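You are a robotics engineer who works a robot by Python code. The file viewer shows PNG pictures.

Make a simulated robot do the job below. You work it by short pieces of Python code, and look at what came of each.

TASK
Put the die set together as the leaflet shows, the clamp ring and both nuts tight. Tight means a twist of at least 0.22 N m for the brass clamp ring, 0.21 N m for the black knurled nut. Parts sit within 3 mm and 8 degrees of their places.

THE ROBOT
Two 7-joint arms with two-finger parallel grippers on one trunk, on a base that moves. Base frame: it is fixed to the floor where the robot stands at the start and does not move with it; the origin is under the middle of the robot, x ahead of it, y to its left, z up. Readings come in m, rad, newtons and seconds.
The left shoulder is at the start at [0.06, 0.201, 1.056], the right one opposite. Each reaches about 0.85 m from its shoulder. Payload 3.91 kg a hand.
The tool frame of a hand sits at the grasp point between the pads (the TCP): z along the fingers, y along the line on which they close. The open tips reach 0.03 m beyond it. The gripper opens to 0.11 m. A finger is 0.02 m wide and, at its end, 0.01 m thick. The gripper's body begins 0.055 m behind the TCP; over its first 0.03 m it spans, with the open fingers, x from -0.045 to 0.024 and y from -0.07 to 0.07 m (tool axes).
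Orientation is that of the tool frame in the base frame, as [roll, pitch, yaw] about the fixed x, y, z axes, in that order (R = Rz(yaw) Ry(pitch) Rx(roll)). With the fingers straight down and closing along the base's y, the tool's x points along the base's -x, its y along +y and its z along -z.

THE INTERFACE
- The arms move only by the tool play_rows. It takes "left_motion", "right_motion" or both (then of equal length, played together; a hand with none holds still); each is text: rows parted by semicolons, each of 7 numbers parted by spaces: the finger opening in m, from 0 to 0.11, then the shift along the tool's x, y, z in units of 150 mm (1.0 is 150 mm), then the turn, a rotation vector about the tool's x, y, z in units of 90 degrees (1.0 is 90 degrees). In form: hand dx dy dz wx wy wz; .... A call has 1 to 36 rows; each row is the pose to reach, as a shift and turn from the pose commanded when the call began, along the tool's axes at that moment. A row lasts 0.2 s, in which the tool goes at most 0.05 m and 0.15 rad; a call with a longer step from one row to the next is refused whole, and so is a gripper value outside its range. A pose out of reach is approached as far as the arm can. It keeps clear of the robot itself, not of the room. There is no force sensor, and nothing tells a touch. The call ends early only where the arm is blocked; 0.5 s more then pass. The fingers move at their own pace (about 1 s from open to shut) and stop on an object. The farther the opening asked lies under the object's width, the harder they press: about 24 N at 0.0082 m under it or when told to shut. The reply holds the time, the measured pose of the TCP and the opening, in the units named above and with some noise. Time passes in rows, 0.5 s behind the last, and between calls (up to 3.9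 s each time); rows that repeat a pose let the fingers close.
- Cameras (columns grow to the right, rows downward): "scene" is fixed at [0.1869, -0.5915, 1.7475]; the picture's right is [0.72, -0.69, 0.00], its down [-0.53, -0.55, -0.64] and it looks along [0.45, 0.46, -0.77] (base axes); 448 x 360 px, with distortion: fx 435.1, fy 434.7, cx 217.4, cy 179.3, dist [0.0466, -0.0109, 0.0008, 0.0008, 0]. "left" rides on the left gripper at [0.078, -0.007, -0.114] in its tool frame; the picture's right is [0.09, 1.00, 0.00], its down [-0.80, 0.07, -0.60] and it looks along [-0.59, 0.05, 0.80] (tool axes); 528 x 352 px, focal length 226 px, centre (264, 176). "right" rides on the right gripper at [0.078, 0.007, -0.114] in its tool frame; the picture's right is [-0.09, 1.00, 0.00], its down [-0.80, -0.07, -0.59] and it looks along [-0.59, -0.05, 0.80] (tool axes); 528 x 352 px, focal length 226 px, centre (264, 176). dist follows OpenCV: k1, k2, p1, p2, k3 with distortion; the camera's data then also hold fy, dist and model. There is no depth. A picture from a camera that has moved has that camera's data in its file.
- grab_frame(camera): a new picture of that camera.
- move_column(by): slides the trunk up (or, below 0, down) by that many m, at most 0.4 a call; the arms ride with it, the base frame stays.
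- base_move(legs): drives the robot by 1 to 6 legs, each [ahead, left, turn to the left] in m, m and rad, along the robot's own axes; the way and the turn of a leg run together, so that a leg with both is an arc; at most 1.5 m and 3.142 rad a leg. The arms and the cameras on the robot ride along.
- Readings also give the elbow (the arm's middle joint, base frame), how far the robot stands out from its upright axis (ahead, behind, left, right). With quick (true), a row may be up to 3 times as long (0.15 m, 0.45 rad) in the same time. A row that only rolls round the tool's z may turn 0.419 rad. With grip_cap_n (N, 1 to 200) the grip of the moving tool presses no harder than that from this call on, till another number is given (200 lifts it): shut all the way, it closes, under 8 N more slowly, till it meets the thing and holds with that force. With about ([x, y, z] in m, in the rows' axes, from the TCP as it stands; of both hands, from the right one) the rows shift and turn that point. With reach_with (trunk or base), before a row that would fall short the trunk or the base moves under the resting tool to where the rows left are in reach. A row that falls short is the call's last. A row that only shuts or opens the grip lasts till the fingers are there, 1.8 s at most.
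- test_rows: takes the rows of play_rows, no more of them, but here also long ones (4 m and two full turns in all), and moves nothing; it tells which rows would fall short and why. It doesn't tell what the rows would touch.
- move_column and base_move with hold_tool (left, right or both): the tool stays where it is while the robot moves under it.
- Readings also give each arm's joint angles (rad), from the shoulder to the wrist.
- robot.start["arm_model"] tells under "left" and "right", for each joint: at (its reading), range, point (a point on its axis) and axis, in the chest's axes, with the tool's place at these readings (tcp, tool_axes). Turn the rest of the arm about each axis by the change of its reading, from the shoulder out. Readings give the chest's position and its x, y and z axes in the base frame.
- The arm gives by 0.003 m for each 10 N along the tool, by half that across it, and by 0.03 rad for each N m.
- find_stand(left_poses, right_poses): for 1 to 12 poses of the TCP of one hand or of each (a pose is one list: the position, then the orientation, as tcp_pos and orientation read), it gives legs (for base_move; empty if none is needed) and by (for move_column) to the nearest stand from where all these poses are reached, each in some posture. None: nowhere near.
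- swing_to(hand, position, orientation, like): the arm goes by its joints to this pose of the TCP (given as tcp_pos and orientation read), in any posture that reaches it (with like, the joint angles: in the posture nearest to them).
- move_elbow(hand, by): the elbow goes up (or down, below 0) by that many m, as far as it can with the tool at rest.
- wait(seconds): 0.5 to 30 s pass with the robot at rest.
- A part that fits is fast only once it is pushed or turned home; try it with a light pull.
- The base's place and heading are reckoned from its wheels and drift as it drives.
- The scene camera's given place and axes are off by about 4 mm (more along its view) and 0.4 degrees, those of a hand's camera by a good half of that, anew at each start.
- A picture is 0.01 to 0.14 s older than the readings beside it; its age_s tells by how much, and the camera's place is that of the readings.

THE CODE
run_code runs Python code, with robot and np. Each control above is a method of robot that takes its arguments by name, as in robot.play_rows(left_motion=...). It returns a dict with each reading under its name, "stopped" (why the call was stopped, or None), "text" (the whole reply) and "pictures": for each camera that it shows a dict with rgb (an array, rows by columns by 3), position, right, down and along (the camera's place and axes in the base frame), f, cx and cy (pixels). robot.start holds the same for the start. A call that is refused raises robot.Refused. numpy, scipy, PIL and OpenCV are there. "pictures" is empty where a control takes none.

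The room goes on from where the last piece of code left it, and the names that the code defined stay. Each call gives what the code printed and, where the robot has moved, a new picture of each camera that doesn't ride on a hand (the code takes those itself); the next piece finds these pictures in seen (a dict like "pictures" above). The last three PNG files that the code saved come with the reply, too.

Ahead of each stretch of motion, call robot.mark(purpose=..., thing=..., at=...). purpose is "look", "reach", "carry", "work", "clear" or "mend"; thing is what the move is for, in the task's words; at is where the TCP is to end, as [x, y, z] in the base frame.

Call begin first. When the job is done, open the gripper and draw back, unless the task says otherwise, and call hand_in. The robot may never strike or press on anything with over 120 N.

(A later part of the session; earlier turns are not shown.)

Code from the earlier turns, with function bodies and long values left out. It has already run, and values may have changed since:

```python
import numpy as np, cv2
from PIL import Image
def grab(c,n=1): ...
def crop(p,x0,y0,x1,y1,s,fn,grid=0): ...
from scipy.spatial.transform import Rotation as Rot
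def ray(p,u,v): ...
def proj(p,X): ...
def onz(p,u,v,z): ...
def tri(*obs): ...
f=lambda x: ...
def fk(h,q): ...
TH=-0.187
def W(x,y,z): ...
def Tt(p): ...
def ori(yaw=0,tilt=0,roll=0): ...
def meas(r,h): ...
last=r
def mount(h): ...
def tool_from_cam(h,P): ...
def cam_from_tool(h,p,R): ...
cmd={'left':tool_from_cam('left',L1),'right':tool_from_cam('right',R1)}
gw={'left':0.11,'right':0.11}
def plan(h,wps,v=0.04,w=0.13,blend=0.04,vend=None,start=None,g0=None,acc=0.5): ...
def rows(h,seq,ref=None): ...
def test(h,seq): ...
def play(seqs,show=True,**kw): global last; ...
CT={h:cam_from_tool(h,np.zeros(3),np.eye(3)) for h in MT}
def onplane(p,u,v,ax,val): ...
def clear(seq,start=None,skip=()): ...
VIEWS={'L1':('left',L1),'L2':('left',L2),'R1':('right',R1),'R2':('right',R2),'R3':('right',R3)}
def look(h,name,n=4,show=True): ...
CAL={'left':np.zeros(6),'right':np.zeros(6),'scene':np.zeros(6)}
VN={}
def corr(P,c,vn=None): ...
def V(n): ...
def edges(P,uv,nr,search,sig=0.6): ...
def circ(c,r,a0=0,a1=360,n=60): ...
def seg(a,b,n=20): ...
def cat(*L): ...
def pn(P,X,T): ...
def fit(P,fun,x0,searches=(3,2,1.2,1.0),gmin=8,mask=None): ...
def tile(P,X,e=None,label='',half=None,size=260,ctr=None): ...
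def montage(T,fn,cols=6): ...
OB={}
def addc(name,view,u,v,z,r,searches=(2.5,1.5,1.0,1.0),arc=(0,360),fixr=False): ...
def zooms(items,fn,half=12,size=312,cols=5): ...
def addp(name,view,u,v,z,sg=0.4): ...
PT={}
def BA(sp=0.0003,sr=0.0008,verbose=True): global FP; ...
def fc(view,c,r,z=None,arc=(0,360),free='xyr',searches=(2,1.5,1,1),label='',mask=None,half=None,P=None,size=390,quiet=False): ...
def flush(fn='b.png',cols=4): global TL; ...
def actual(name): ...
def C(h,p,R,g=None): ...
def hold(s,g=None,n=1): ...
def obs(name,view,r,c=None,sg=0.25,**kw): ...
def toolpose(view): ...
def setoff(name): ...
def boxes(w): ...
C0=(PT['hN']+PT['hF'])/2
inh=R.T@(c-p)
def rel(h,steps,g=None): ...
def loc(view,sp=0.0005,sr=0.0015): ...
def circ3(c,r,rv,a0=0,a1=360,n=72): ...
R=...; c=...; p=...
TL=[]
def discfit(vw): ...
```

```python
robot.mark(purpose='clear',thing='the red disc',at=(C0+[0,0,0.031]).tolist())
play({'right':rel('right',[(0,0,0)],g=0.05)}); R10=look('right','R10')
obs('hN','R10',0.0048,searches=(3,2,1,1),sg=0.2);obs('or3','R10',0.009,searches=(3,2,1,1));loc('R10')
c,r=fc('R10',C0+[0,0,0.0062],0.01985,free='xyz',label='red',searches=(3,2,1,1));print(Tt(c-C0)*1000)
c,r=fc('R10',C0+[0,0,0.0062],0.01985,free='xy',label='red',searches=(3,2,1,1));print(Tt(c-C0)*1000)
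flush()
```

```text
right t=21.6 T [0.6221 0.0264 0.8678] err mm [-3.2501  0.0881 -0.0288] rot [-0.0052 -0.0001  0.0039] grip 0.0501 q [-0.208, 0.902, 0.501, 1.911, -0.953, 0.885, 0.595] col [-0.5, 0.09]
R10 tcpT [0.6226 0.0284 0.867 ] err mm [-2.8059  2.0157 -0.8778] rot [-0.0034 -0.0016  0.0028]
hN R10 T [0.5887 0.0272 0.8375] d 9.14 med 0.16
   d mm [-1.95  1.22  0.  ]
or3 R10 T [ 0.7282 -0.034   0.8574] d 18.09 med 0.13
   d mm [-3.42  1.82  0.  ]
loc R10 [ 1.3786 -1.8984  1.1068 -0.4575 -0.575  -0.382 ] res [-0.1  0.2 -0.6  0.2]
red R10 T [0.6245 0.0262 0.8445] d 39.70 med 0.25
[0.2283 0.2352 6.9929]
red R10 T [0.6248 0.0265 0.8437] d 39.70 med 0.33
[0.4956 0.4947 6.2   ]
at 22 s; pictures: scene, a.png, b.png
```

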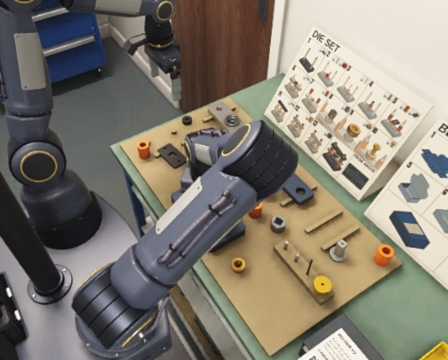

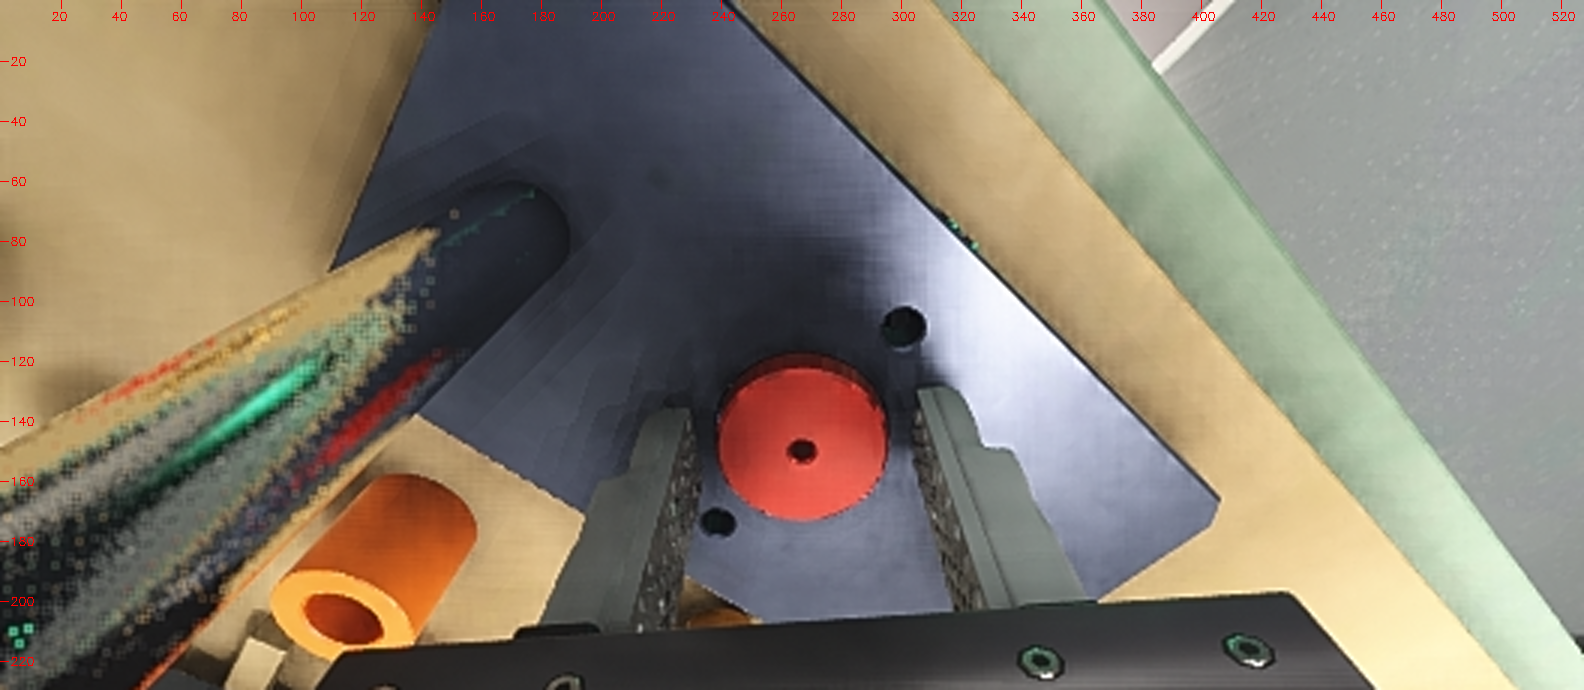

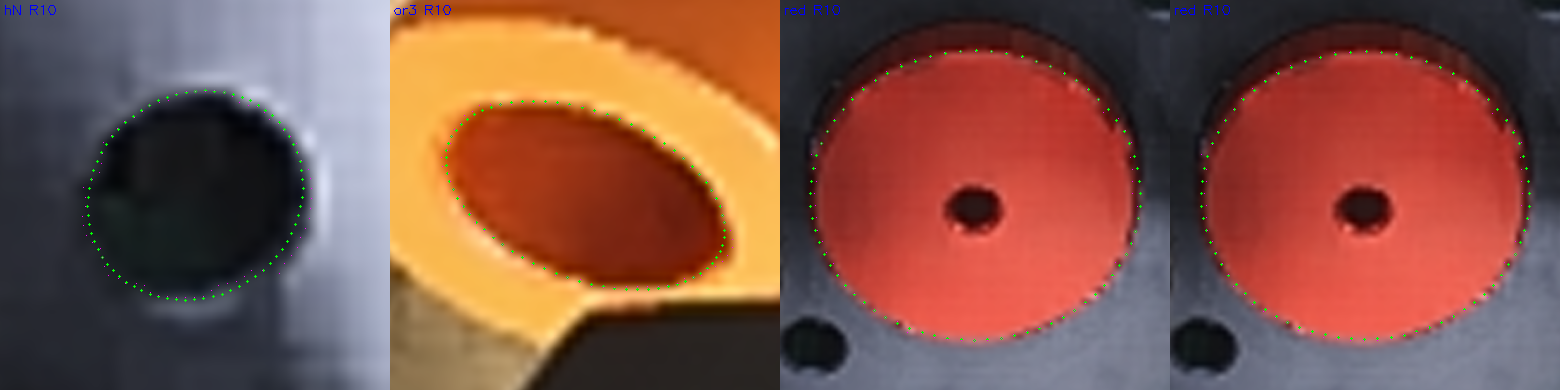

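```python
obs('hF','R10',0.0047,searches=(2,1,1),sg=0.25);TL=[]
def BA2(verbose=False): BA(0.0007,0.0015,verbose)
BA2();C0=(PT['hN']+PT['hF'])/2;print(Tt(C0),Tt(PT['hN']),Tt(PT['hF']))
for v in('R4','R5','R6','R7','R8','R9','R10'):
    p,R=toolpose(v);P=VIEWS[v][1];print(v,Tt(p-P['cmd'][0])*1000,Tt(Rot.from_matrix(R@P['cmd'][1].T).as_rotvec())*1000)
def ease(s,fr=(0.7,0.95)):
    a,b=s[-2],s[-1]; rv=Rot.from_matrix(a[1].T@b[1]).as_rotvec()
    return s[:-1]+[(a[0]+f*(b[0]-a[0]),a[1]@Rot.from_rotvec(rv*f).as_matrix(),b[2]) for f in fr]+[b]
def go(h,wps,purpose,thing,tail=None,fr=(0.7,0.95),minc=0.006,skip=(),kw={},**k):
    k.setdefault('blend',0.05);k.setdefault('vend',0.34)
    s=ease(plan(h,wps,**k),fr)
    if tail: s+=tail(s)
    c=clear(s,skip=skip);t=robot.test_rows(**{h+'_motion':rows(h,s if len(s)<=36 else [s[int(round(i))] for i in np.linspace(0,len(s)-1,36)])})
    print('clear',c,'rows',len(s),t['text'])
    if c[0]<minc or 'every row' not in t['text']: raise RuntimeError('not moved')
    robot.mark(purpose=purpose,thing=thing,at=s[-1][0].tolist())
    return play({h:s},**kw)
setoff('R10')
for yaw in (0,15,25,35,60,75,105):
    print(yaw,[clear([(PT[k]+[0,0,0.041],ori(yaw),0.02)]) for k in('hN','hF')])
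Rg=ori(25);pg=W(0.724,-0.1682,0.8755)
p0=cmd['right'][0]
go('right',[(p0+[0,0,0.075],None,0.04),C('right',W(0.675,-0.02,0.96),ori(40),0.03),C('right',pg+[0,0,0.06],Rg,0.024),C('right',pg,Rg,0.024)],'reach','a dowel pin')
R11=look('right','R11')
```

```text
hF R10 T [0.6587 0.0262 0.8374] d 9.32 med 0.13
   d mm [0.78 0.1  0.  ]
cost 24.1203229090455 n 162 FP [0.03   0.0099 0.0011]
left [ 0.8547  1.2158 -2.6495 -0.1146  1.9937  0.3637] sd [0.4153 0.5212 0.746  2.4238 2.0779 1.4931]
right [-2.0492 -0.8471  0.5646 -2.1585 -3.4712 -0.8629] sd [0.3088 0.5358 0.7872 2.793  1.705  1.4514]
scene [-6.4383  3.987   6.8506  3.1675 -3.5422 -2.2305] sd [3.3151 3.8931 2.283  3.3846 2.9099 2.0583]
big {}
[0.6238 0.0264 0.8375] [0.59   0.0264 0.8372] [0.6576 0.0264 0.8377]
R4 [-2.956   0.5402  1.7893] [1.9945 3.7072 1.5227]
R5 [-1.8105  2.5446 -0.968 ] [-1.2252  0.9857  2.5253]
R6 [-3.4834  1.2802  0.6804] [-3.2607 -2.0151  2.579 ]
R7 [-1.8722  1.1122  5.3489] [-7.9366 -8.973   5.4515]
R8 [-1.2751  1.0331  4.1071] [-6.239  -5.775   3.5534]
R9 [-0.7779  1.0733  0.9085] [-3.8836 -2.9003  3.5181]
R10 [-1.6894  0.8746 -0.16  ] [-3.6266 -1.9192  2.4345]
0 [(0.0102, 'postL', 'body', 0), (0.0102, 'postL', 'body', 0)]
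15 [(0.0143, 'postR', 'body', 0), (0.0142, 'postL', 'body', 0)]
25 [(0.0156, 'postR', 'body', 0), (0.0152, 'postR', 'cam', 0)]
35 [(0.0144, 'postR', 'body', 0), (0.0036, 'postR', 'cam', 0)]
60 [(0.0145, 'postR', 'body', 0), (-0.008, 'postR', 'cam', 0)]
75 [(0.0154, 'postR', 'cam', 0), (-0.008, 'postR', 'cam', 0)]
105 [(-0.008, 'postR', 'cam', 0), (0.0156, 'postR', 'cam', 0)]
clear (0.0152, 'postL', 'body', 2) rows 13 every row is in reach
right t=24.7 T [ 0.7252 -0.1695  0.876 ] err mm [-0.5278 -0.4648  0.34  ] rot [-0.0021  0.001   0.0017] grip 0.024 q [0.264, 0.735, 0.445, 1.778, -0.848, 0.918, 0.265] col [-0.5, 0.09]
R11 tcpT [ 0.725  -0.1695  0.877 ] err mm [-0.6503 -0.4343  1.3368] rot [-0.001   0.0004  0.0023]
at 25 s; pictures: scene, a.png
```

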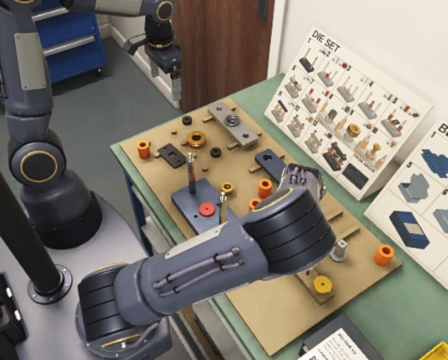

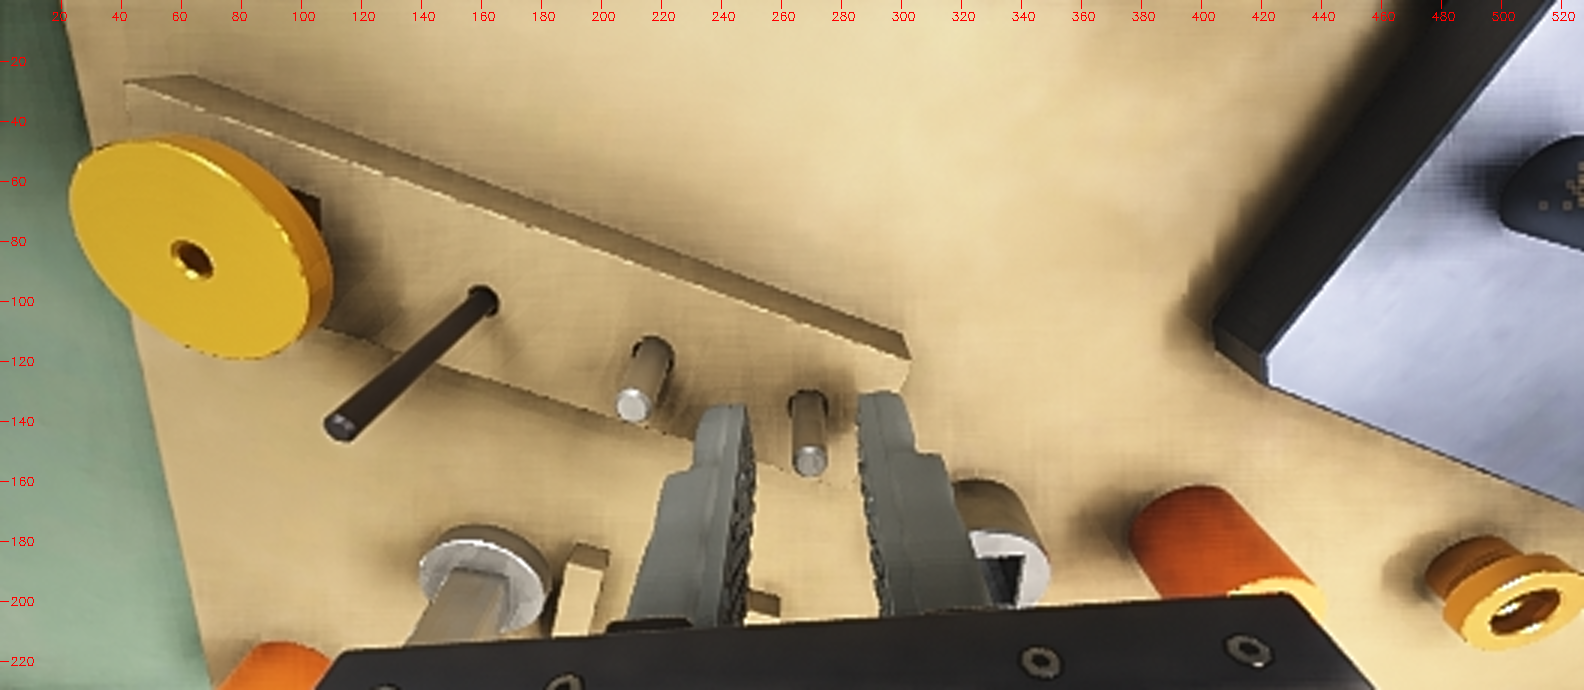

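```python
obs('yel','R11',0.0198,searches=(3,2,1,1));obs('bush1','R11',0.0094,searches=(3,2,1,1));obs('p2T','R11',0.0038,searches=(3,2,1,1));obs('ndT','R11',0.0025,searches=(3,2,1,1),sg=0.4);obs('ndH','R11',0.0033,arc=(100,330),searches=(3,2,1,1),sg=0.4)
loc('R11')
c,r=fc('R11',W(0.724,-0.1682,0.8590),0.0038,label='p1T',searches=(3,2,1,1))
ch,r=fc('R11',W(0.724,-0.1682,0.833),0.0047,arc=(90,320),label='p1H',searches=(2,1,1))
ch2,r=fc('R11',PT['p2H'],0.0047,arc=(70,300),label='p2H',searches=(2,1,1))
p,R=toolpose('R11');print(R.T@(c-p),R.T@(ch-p),Tt(p))
flush()
```

```text
yel R11 T [ 0.7246 -0.2944  0.855 ] d 40.31 med 0.17
   d mm [ 0.46 -1.32  0.  ]
bush1 R11 T [0.7121 0.0639 0.8363] d 18.32 med 0.20
   d mm [ 0.28 -0.47  0.  ]
p2T R11 T [ 0.7238 -0.2086  0.8593] d 7.07 med 0.25
   d mm [ 0.   -0.44  0.  ]
ndT R11 T [ 0.7244 -0.2487  0.8944] d 4.84 med 0.13
   d mm [ 0.81 -0.72  0.  ]
ndH R11 T [ 0.7241 -0.2487  0.8326] d 7.06 med 0.10
   d mm [ 0.33 -0.59  0.  ]
loc R11 [ 0.1037  0.3528 -0.6571  2.7591 -0.5266  0.9875] res [ 1.4 -0.1  0.3 -0.3 -0.6  1.8 -0.3 -1.3 -0.6 -0.4]
p1T R11 T [ 0.7242 -0.1682  0.859 ] d 8.12 med 0.12
p1H R11 T [ 0.7238 -0.1683  0.833 ] d 10.65 med 0.14
p2H R11 T [ 0.7233 -0.208   0.8338] d 10.28 med 0.12
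[0.0004 0.0011 0.0174] [0.0008 0.0011 0.0434] [ 0.7251 -0.1691  0.8763]
at 25 s; pictures: b.png
```

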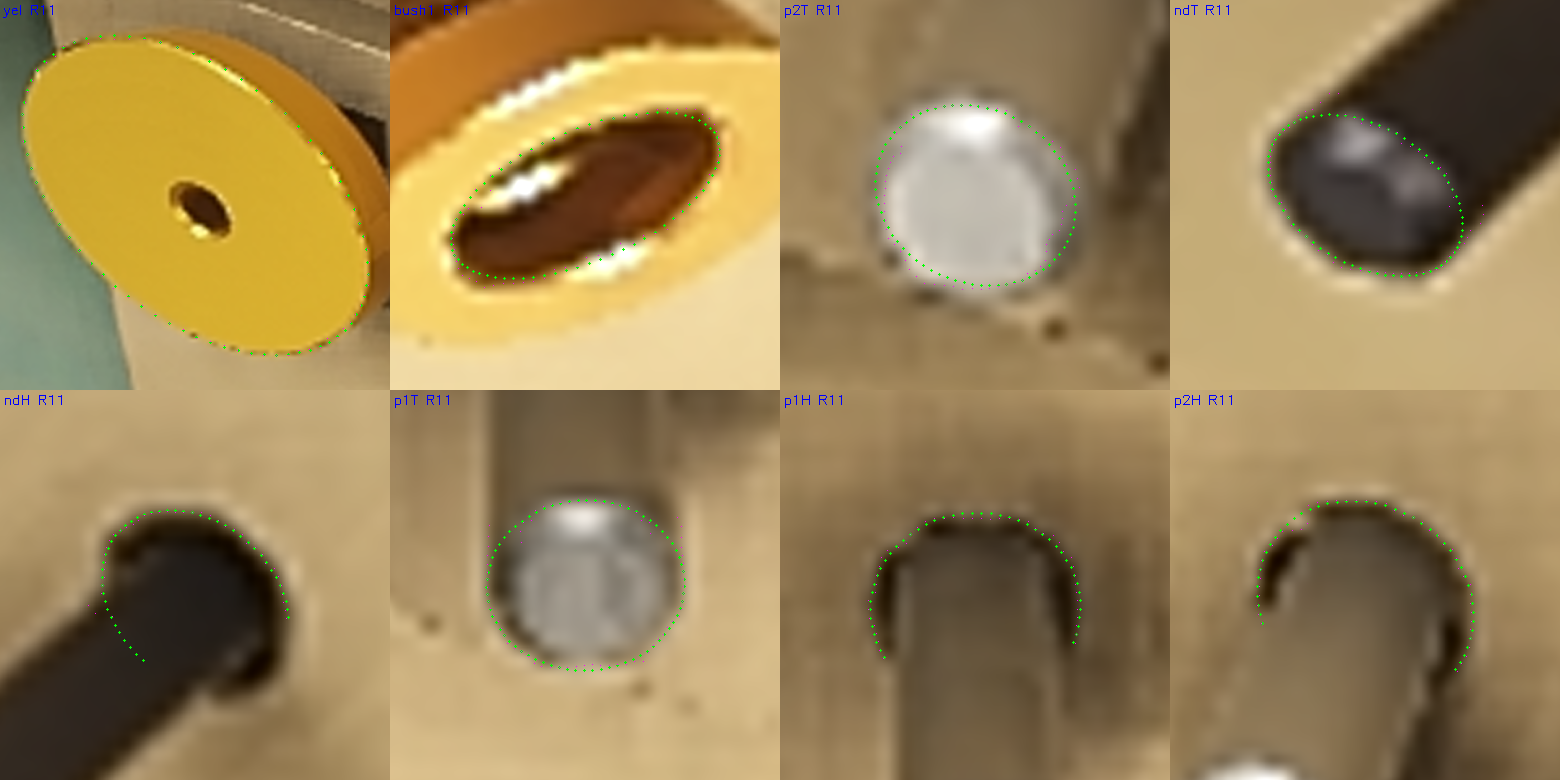

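```python
def relt(h,d,g=None):
    p0,R0_=cmd[h]; return (p0+R0_@(np.array(d)/1000.),R0_,gw[h] if g is None else g)
robot.mark(purpose='reach',thing='a dowel pin',at=pg.tolist())
play({'right':[relt('right',(0.5,1.1,1.5),0.018),relt('right',(0.5,1.1,1.5),0.0)]})
R12=look('right','R12',show=False)
print(last['right_gripper_width'])
if 0.005<last['right_gripper_width']<0.0095:
    setoff('R10');tgt=PT['hF'].copy();tgt[2]=0.9035
    p0=cmd['right'][0]
    go('right',[(p0+[0,0,0.07],None,None),C('right',W(0.70,-0.05,0.955),Rg),C('right',tgt+[0,0,0.04],Rg),C('right',tgt,Rg)],'carry','a dowel pin',acc=0.34)
    R13=look('right','R13')
crop(R12,220,100,320,180,8,'b.png',10)
```

```text
right t=25.4 T [ 0.7239 -0.1679  0.8753] err mm [-0.8277  0.3432  1.1353] rot [-0.0021  0.001   0.0017] grip 0.0072 q [0.26, 0.738, 0.443, 1.782, -0.853, 0.913, 0.271] col [-0.5, 0.09]
R12 tcpT [ 0.7248 -0.1679  0.8743] err mm [0.0197 0.3712 0.1038] rot [0.0005 0.     0.0043]
0.0072
clear (0.0172, 'postL', 'body', 8) rows 12 every row is in reach
right t=28.1 T [0.6556 0.026  0.9036] err mm [-3.6861  0.5368 -0.06  ] rot [-0.0021  0.001   0.0017] grip 0.007 q [-0.208, 0.846, 0.496, 1.794, -0.817, 0.976, 0.768] col [-0.5, 0.09]
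R13 tcpT [0.6566 0.027  0.9036] err mm [-2.6992  1.5493 -0.0541] rot [-0.0004  0.0033  0.0041]
at 28 s; pictures: scene, a.png, b.png
```

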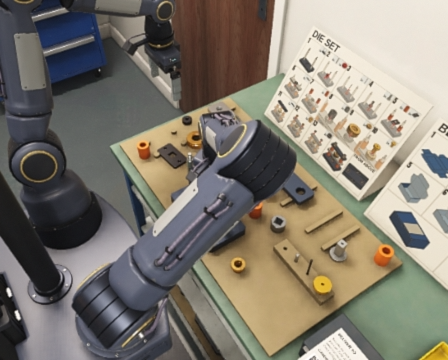

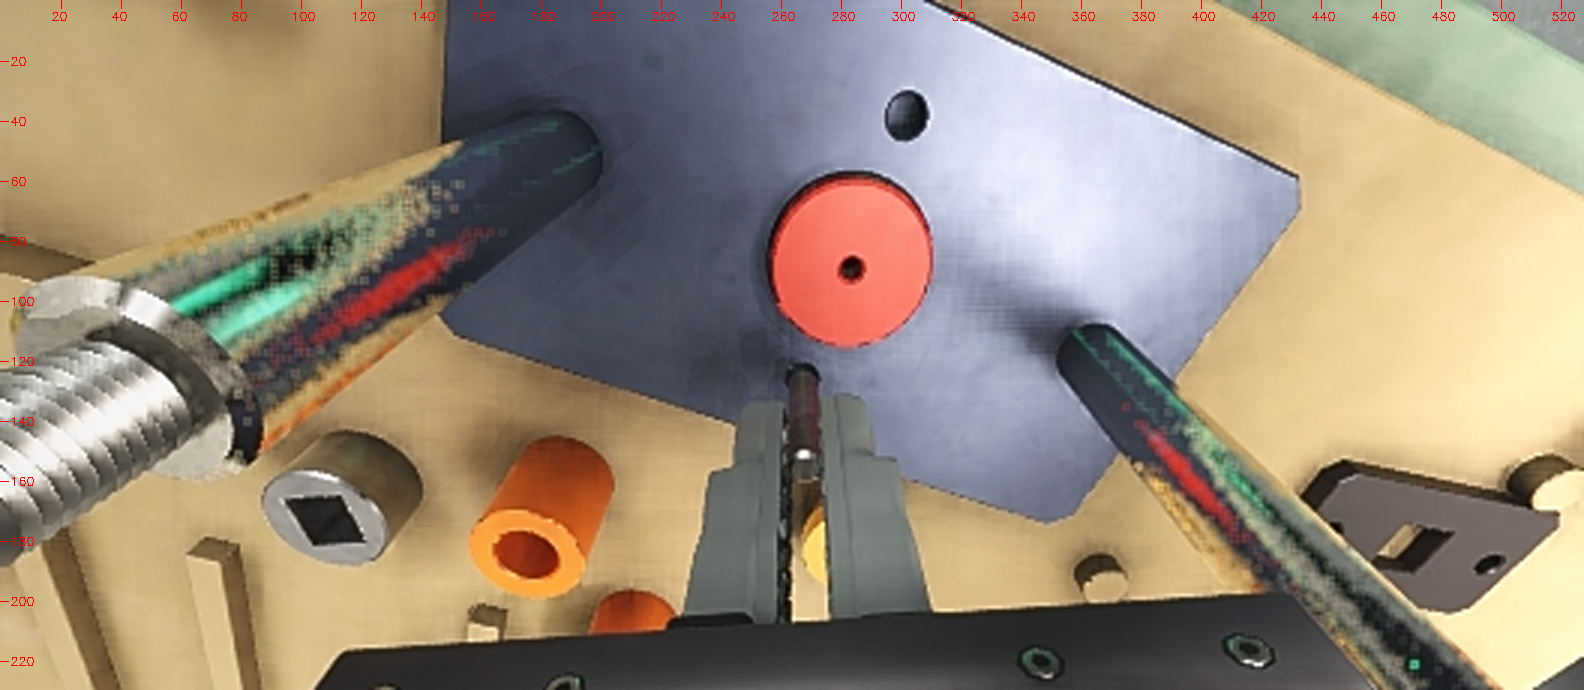

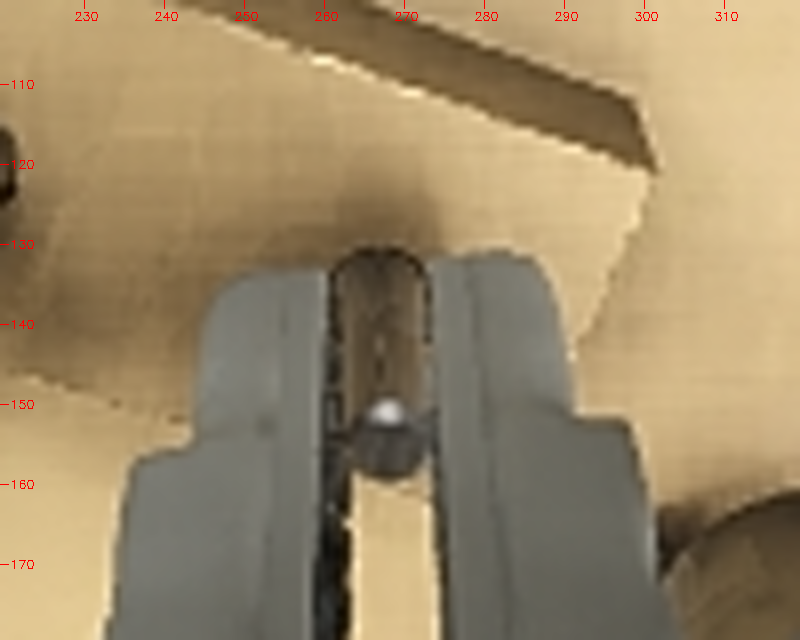

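```python
PT['redP']=C0+[0,0,0.0065]
obs('hN','R13',0.0047,searches=(3,2,1,1),sg=0.2);obs('or3','R13',0.0091,searches=(3,2,1,1));obs('stL','R13',0.0046,searches=(3,2,1,1),sg=0.4)
obs('redP','R13',0.0199,searches=(3,2,1,1),sg=0.2);obs('redP','R10',0.0199,sg=0.25);TL.pop()
def sq(c,a,half,n=10,f=0.8):
    L=[]
    for k in range(4):
        an=TH+a+k*np.pi/2; u=np.array([np.cos(an),np.sin(an),0]);v=np.array([-np.sin(an),np.cos(an),0])
        L.append(seg(c+half*u-f*half*v,c+half*u+f*half*v,n))
    return cat(*L)
def fsq(view,c,a,half,searches=(2,1.5,1,1),label='',mask=None,fixh=False):
    P=V(view);fun=lambda x:sq(np.array([x[0],x[1],c[2]]),x[2]*100,half if fixh else x[3])
    x,m,e=fit(P,fun,[c[0],c[1],np.radians(a)/100,half],searches,mask=mask);cc=np.array([x[0],x[1],c[2]])
    print(label,view,Tt(cc),'ang %.1f side %.2f med %.2f'%(np.degrees(x[2]*100),x[3]*2000,m));TL.append(tile(P,fun(x)[0],e,label+' '+view,size=390));return cc,np.degrees(x[2]*100),x[3]
a=onz(V('R13'),92,166,PT['col'][2]);b=onz(V('R13'),112,165,PT['col'][2]);d=Tt(b-a);an=np.degrees(np.arctan2(d[1],d[0]));print(an,np.linalg.norm(d))
cc,an,hh=fsq('R13',PT['col'],an,0.0095,searches=(3,2,1,1),label='col');OB[('col','R13')]=(proj(V('R13'),cc)[0],None,cc[2])
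BA2();C0=(PT['hN']+PT['hF'])/2;print(Tt(C0),Tt(PT['hN']),Tt(PT['hF']),Tt(PT['redP']),VN['R13']*1000)
fc('R13',C0+W(0,-.072,0),0.009,arc=(60,220),label='postR',half=30);fc('R13',C0+W(0,.072,0),0.008,arc=(130,320),label='postL',half=30)
flush()
def gam(P,g=0.55): Q=dict(P);Q['rgb']=255*(np.clip(P['rgb'],0,255)/255)**g;return Q
crop(gam(R13),240,105,300,170,16,'c.png',5)
p,R=toolpose('R13');print(Tt(p),R.T@(PT['hF']-p))
```

```text
hN R13 T [0.59   0.0276 0.8372] d 9.94 med 0.12
   d mm [-0.02  1.2   0.  ]
or3 R13 T [ 0.7312 -0.0339  0.8567] d 18.65 med 0.13
   d mm [-0.32  1.45  0.  ]
stL R13 T [0.6453 0.2925 0.8239] d 8.91 med 0.13
   d mm [-1.04 -1.65  0.  ]
redP R13 T [0.6233 0.0281 0.844 ] d 39.74 med 0.21
   d mm [-0.54  1.68  0.  ]
redP R10 T [0.624  0.0267 0.844 ] d 39.74 med 0.24
   d mm [0.17 0.36 0.  ]
113.22455304449844 0.019174404780548736
col R13 [ 0.7534 -0.0991  0.8406] ang 114.7 side 18.22 med 0.10
cost 30.927476436340978 n 182 FP [0.03   0.0099 0.0012]
left [ 1.0023  1.2336 -2.6344  0.0651  1.3107 -0.026 ] sd [0.3917 0.5133 0.7422 2.3564 1.9401 1.4498]
right [-2.0238 -0.8218  0.4568 -2.0536 -3.6812 -0.7579] sd [0.2861 0.5262 0.7761 2.7176 1.5718 1.3129]
scene [-6.938   2.5713  6.5366  1.8735 -3.0843 -2.2022] sd [3.2221 3.7322 2.1755 3.22   2.8122 2.0261]
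big {}
[0.6238 0.0264 0.8375] [0.59   0.0264 0.8372] [0.6575 0.0264 0.8378] [0.6233 0.0265 0.8452] [-0.141  -1.3182  0.5185 -0.005  -0.0139 -0.5457]
postR R13 T [ 0.6241 -0.0458  0.8375] d 18.19 med 0.11
postL R13 T [0.6242 0.0986 0.8375] d 18.08 med 0.14
[0.6567 0.0257 0.9041] [-0.0013 -0.0001  0.0663]
at 28 s; pictures: b.png, c.png
```

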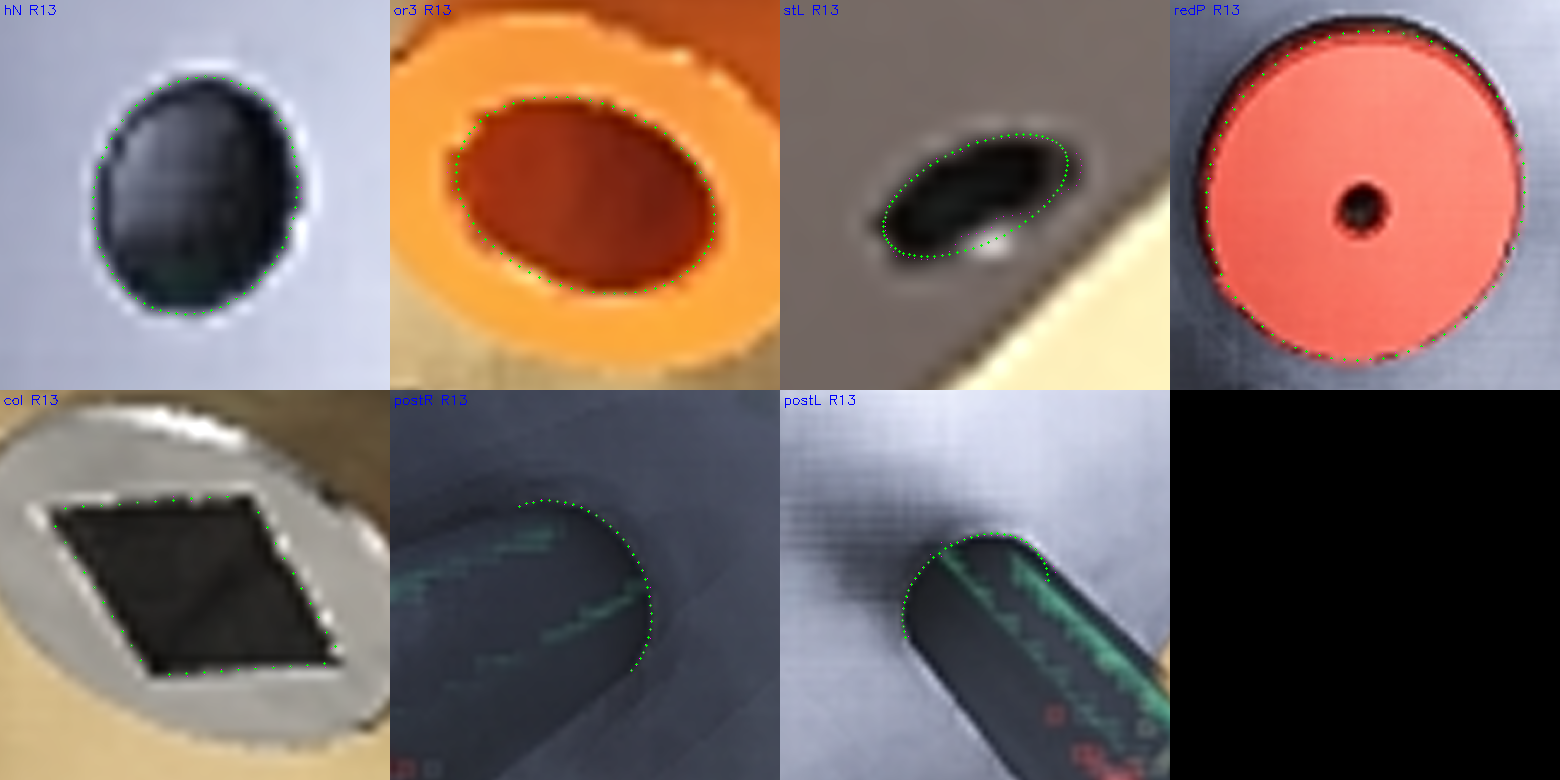

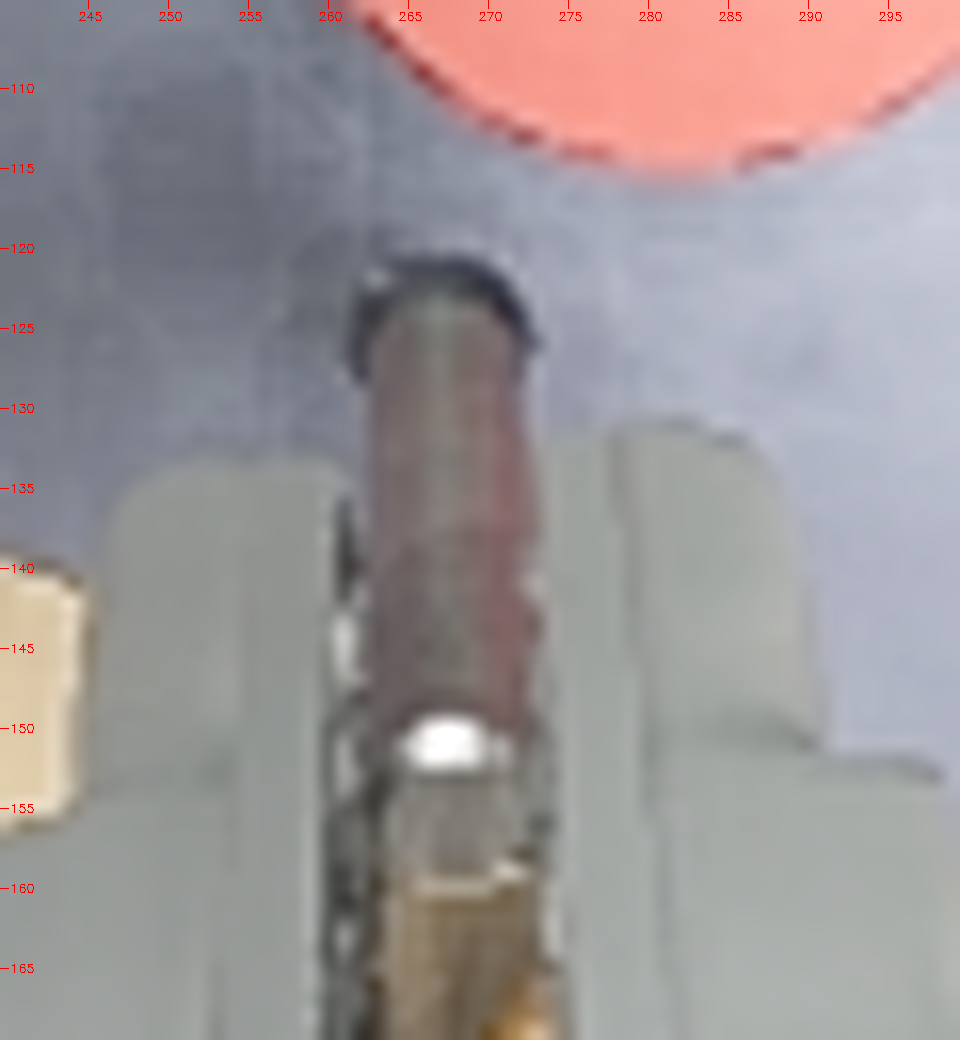

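```python
def CTc(h): return corr(CT[h],CAL[h])
K=CTc('right')
print('top',onplane(K,267.8,154.5,2,0.0155))
for x in (0.003,0.004,0.005): print(x,onplane(K,267.2,122.7,0,x))
print(proj(V('R13'),circ(PT['hF'],0.0047,205,206,2)[0]),proj(V('R13'),PT['hF']))
p,R=toolpose('R13'); print('rot err',Tt(Rot.from_matrix(R@ori(25).T).as_rotvec()))
```

```text
top [0.001  0.     0.0155]
0.003 [0.003  0.0002 0.0625]
0.004 [0.004  0.0002 0.0602]
0.005 [0.005  0.0003 0.0579]
[[266.8488 120.4123]
 [266.751  120.4215]] [[267.3021 125.6647]]
rot err [0.0032 0.0052 0.0011]
at 28 s; pictures: none, as the robot has not moved
```

```python
def zs(h,dT,zl,g=None):
    return rel(h,[(dT[0],dT[1],z) for z in zl],g)
d=Tt(R@np.array([-0.0019,-0.0002,0]))*1000;print(d)
robot.mark(purpose='carry',thing='a dowel pin',at=(PT['hF']+[0,0,0.045]).tolist())
play({'right':zs('right',d,[-2,-5,-8,-10.5,-11])}); R14=look('right','R14',show=False)
def lm(view,L):
    for n,r in L: obs(n,view,r,searches=(3,2,1,1),sg=0.25,quiet=True)
    loc(view,0.0008,0.0015);p,R=toolpose(view);P=VIEWS[view][1]
    print(view,'vis tcp',Tt(p),'err',Tt(p-P['cmd'][0])*1000,'rot',Tt(Rot.from_matrix(R@P['cmd'][1].T).as_rotvec())*1000);return p,R
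p,R=lm('R14',[('hN',.0049),('or3',.0093),('redP',.0199)]);TL=[]
print(R.T@(PT['hF']-p));crop(gam(R14),240,105,300,170,12,'c.png',5)
```

```text
[ 1.8058  0.6237 -0.0073]
right t=29.2 T [0.6592 0.0262 0.8968] err mm [-1.8618  0.0911  4.14  ] rot [-0.0043  0.0033  0.0037] grip 0.007 q [-0.209, 0.869, 0.482, 1.782, -0.827, 0.967, 0.768] col [-0.5, 0.09]
R14 tcpT [0.6591 0.0267 0.897 ] err mm [-1.9956  0.5386  4.3024] rot [-0.0022  0.0032  0.0021]
   d mm [0.36 0.17 0.  ]
   d mm [ 1.18 -0.1   0.  ]
   d mm [0.34 0.22 0.  ]
loc R14 [-0.2853 -0.0331 -0.7252  0.2758  0.3347 -0.149 ] res [ 0.2 -0.3  0.2 -0.5 -0.4  0.6]
R14 vis tcp [0.6588 0.0266 0.8962] err [-2.2692  0.4529  3.5779] rot [-1.964   3.5903  1.9993]
[0.001  0.0002 0.0584]
at 29 s; pictures: scene, c.png
```

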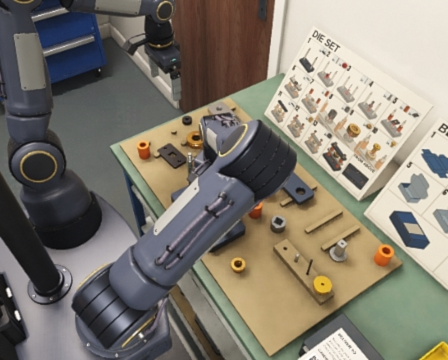

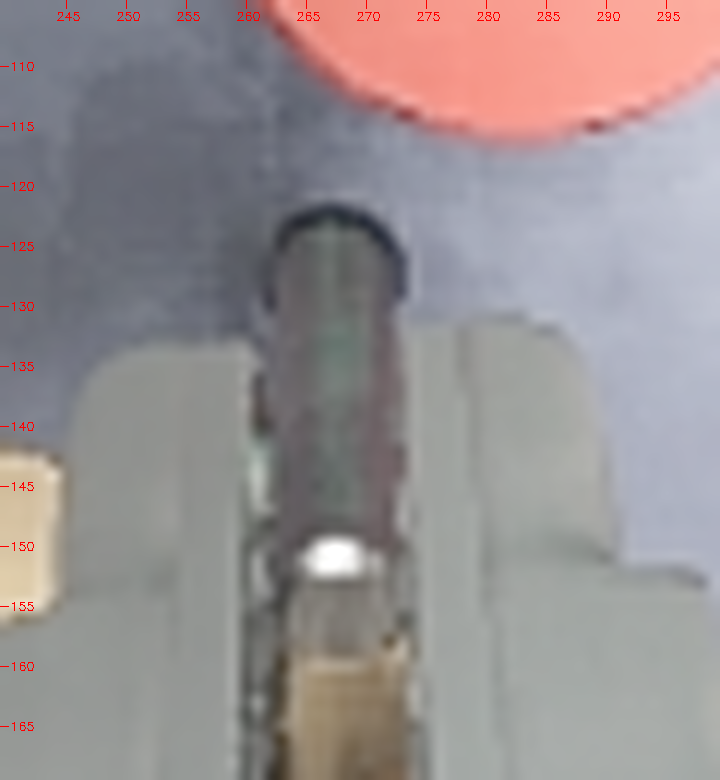

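```python
def tl(h,steps,g=None):
    return [relt(h,d,g) for d in steps]
robot.mark(purpose='carry',thing='a dowel pin',at=(PT['hF']+[0,0,0.045]).tolist())
play({'right':tl('right',[(0.1,0,-2.9),(0.6,0,-2.9),(1.1,0,-2.7),(1.0,0,-1),(0.9,0,0.5)])}); R15=look('right','R15',show=False)
p,R=lm('R15',[('hN',.0049),('or3',.0093),('redP',.0199)]);TL=[]
print(R.T@(PT['hF']-p));crop(gam(R15),240,105,300,170,12,'c.png',5)
```

```text
right t=30.5 T [0.6582 0.0266 0.8925] err mm [-2.0401  0.8899  0.3398] rot [-0.0055  0.0082  0.0017] grip 0.007 q [-0.209, 0.876, 0.476, 1.785, -0.831, 0.958, 0.77] col [-0.5, 0.09]
R15 tcpT [0.6579 0.027  0.8915] err mm [-2.3626  1.2773 -0.6543] rot [-0.0028  0.0065  0.0031]
   d mm [-0.9   0.37  0.  ]
   d mm [-2.06  0.8   0.  ]
   d mm [-1.27  0.35  0.  ]
loc R15 [ 0.802  -0.6963  1.0976 -0.1791 -0.0954  0.0845] res [ 0.1 -0.4 -0.1  0.2 -0.2  0.5]
R15 vis tcp [0.6588 0.0265 0.8926] err [-1.4454  0.7423  0.4429] rot [-2.9246  6.3856  3.1829]
[0.0008 0.0002 0.0548]
at 31 s; pictures: scene, c.png
```

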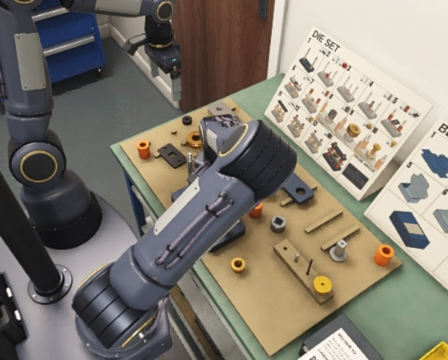

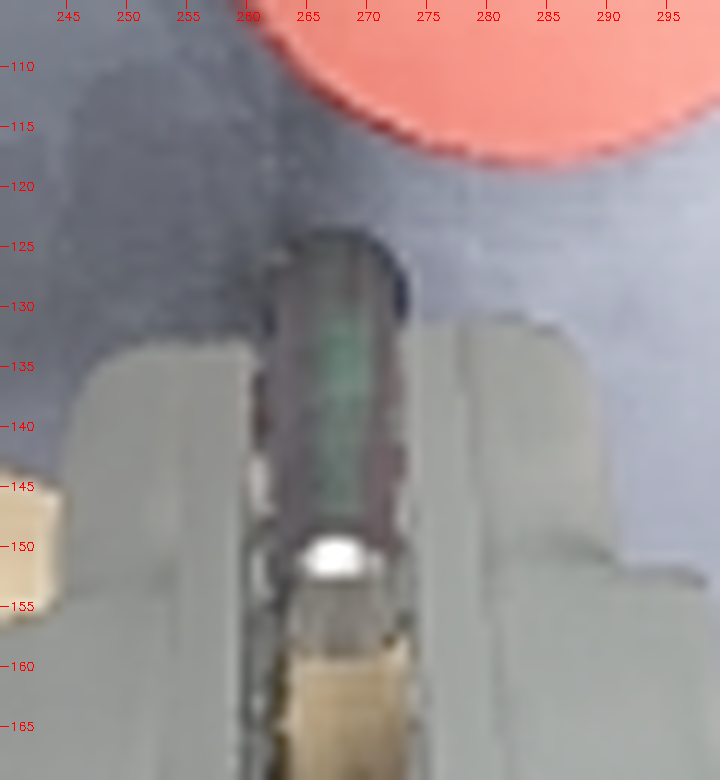

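```python
robot.mark(purpose='carry',thing='a dowel pin',at=(PT['hF']+[0,0,0.038]).tolist())
play({'right':zs('right',(0.2,0.1),[-4,-9,-13,-16,-17])}); R16=look('right','R16',show=False)
p,R=lm('R16',[('hN',.0049),('or3',.0093),('redP',.0199)]);TL=[]
print(R.T@(PT['hF']-p));crop(gam(R16),230,105,310,170,12,'c.png',5)
```

```text
right t=32.0 T [0.6601 0.0292 0.8815] err mm [-0.3892  3.3791  6.3398] rot [ 0.0009 -0.0031  0.0037] grip 0.007 q [-0.215, 0.894, 0.457, 1.791, -0.853, 0.927, 0.785] col [-0.5, 0.09]
R16 tcpT [0.6591 0.0271 0.8826] err mm [-1.3933  1.2709  7.428 ] rot [-0.0004 -0.0033  0.002 ]
   d mm [-0.69 -0.06  0.  ]
   d mm [-0.4 -0.2  0. ]
   d mm [-0.79 -0.27  0.  ]
loc R16 [ 0.7374  0.0264 -0.1682  0.1765  0.1322 -0.0452] res [-0.4 -0.4  0.  -0.4  0.4  1. ]
R16 vis tcp [0.6598 0.0273 0.8824] err [-0.6734  1.4338  7.2602] rot [-0.2552 -3.1393  1.963 ]
[0.0025 0.0001 0.0446]
at 32 s; pictures: scene, c.png
```

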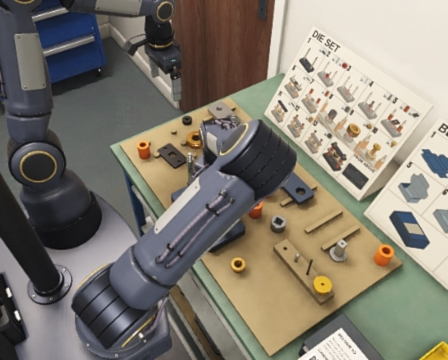

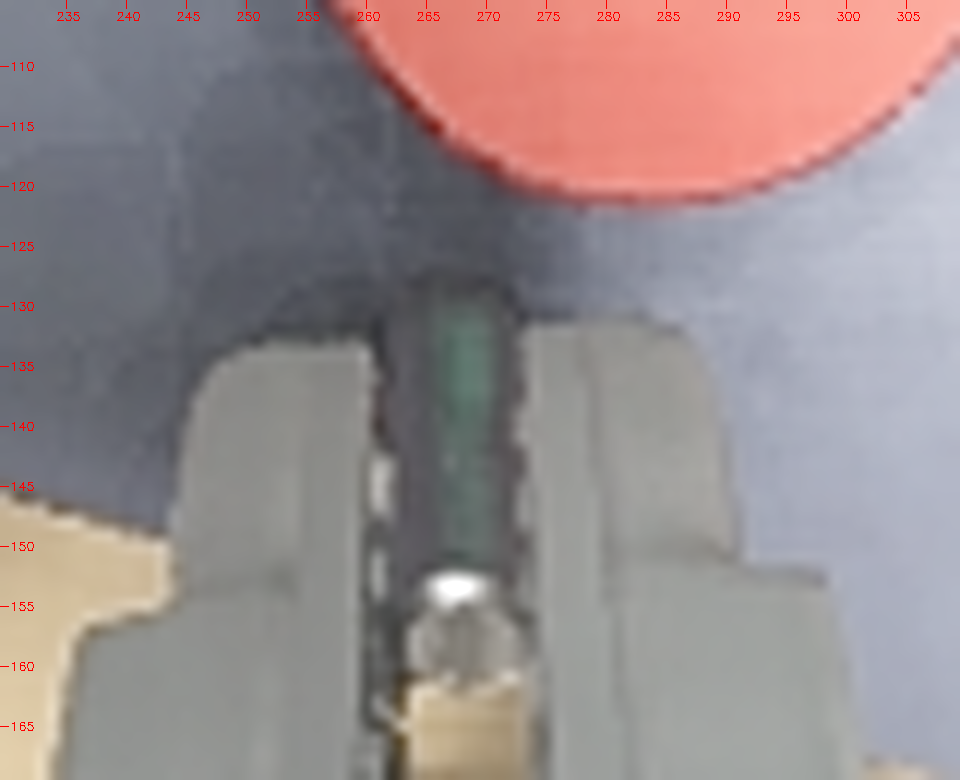

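```python
robot.mark(purpose='clear',thing='a dowel pin',at=(PT['hF']+[0,0,0.045]).tolist())
s=zs('right',(-0.5,-0.3),[6.5]);s+=hold(s,0.022)
play({'right':s}); R17=look('right','R17',show=False)
p,R=lm('R17',[('hN',.0049),('or3',.0093),('redP',.0199)]);TL=[]
c,r=fc('R17',PT['hF']+[0,0,0.028],0.004,free='xy',label='pintop',searches=(3,2,1,1));print(Tt(c-PT['hF'])*1000)
o,d=ray(V('R17'),*proj(V('R17'),c)[0]);t=np.dot((PT['hF']-o)[:2],d[:2])/np.dot(d[:2],d[:2]);print('if upright top at',Tt(o+t*d-PT['hF'])*1000)
TL=[];crop(gam(R17),230,105,310,170,12,'c.png',5)
```

```text
right t=33.0 T [0.6578 0.0258 0.8817] err mm [-2.1995  0.2905  0.0398] rot [-0.0022 -0.0012  0.0017] grip 0.022 q [-0.216, 0.89, 0.456, 1.796, -0.852, 0.923, 0.787] col [-0.5, 0.09]
R17 tcpT [0.6584 0.0271 0.8818] err mm [-1.5871  1.5437  0.158 ] rot [-0.0018 -0.0029  0.0026]
   d mm [-0.51  0.35  0.  ]
   d mm [-0.23  0.32  0.  ]
   d mm [-0.56  0.2   0.  ]
loc R17 [ 0.4637 -0.3856 -0.1437  0.1234  0.0963 -0.3086] res [-0.3 -0.2 -0.2 -0.4  0.4  0.7]
R17 vis tcp [0.6589 0.0268 0.8817] err [-1.0589  1.2511  0.0147] rot [-1.6619 -2.7325  2.2864]
pintop R17 T [0.6607 0.0274 0.8658] d 8.00 med 0.38
[ 3.1395  0.9592 28.    ]
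if upright top at [ 0.0927 -0.2362 33.2287]
at 33 s; pictures: scene, c.png
```

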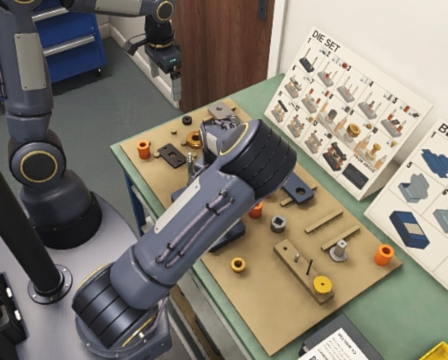

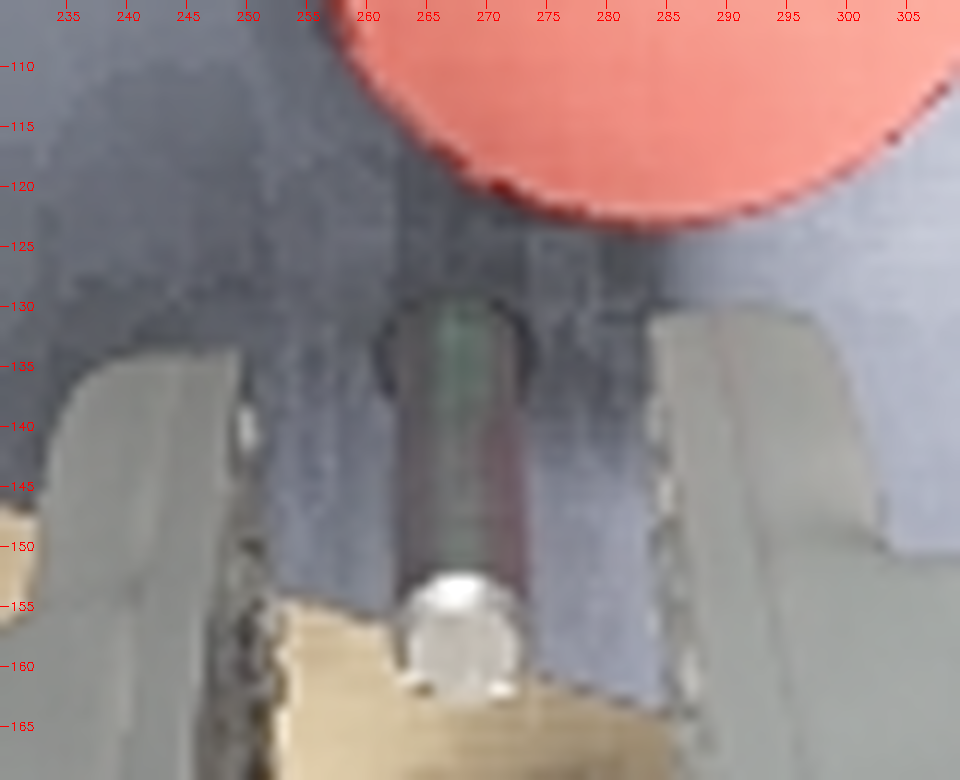

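```python
# rectify leaflet: plane from corners
br=PT['lf']; ex=W(0,-1,0); 
tr,_=tri((V('S0'),433.3,105.3),(V('R2'),528-240-1-838/5,229-148/5)) if False else (None,None)
o,d=ray(V('S0'),433.3,105.3); t=((br-o)@ex)/(d@ex); tr=o+t*d; up=(tr-br)/np.linalg.norm(tr-br); print(Tt(br),Tt(tr),np.linalg.norm(tr-br))
def rect(view,x0,x1,y0,y1,s):
    xs=np.arange(x0,x1,1/s);ys=np.arange(y1,y0,-1/s);X,Y=np.meshgrid(xs,ys)
    P3=br+X.reshape(-1,1)*ex+Y.reshape(-1,1)*up; uv=proj(V(view),P3).astype(np.float32)
    return cv2.remap(np.clip(VIEWS[view][1]['rgb'],0,255).astype(np.uint8),uv[:,0].reshape(X.shape),uv[:,1].reshape(X.shape),cv2.INTER_CUBIC)
Image.fromarray(rect('R2',-0.26,0.0,0.17,0.275,6000)).save('a.png')
Image.fromarray(rect('R3',-0.43,-0.24,0.0,0.185,7000)).save('b.png')
Image.fromarray(rect('R2',-0.26,0.0,0.085,0.185,6000)).save('c.png')
```

```text
[ 0.9943 -0.1494  0.8039] [ 1.1433 -0.1494  1.0662] 0.30170598378394436
at 33 s; pictures: a.png, b.png, c.png
```

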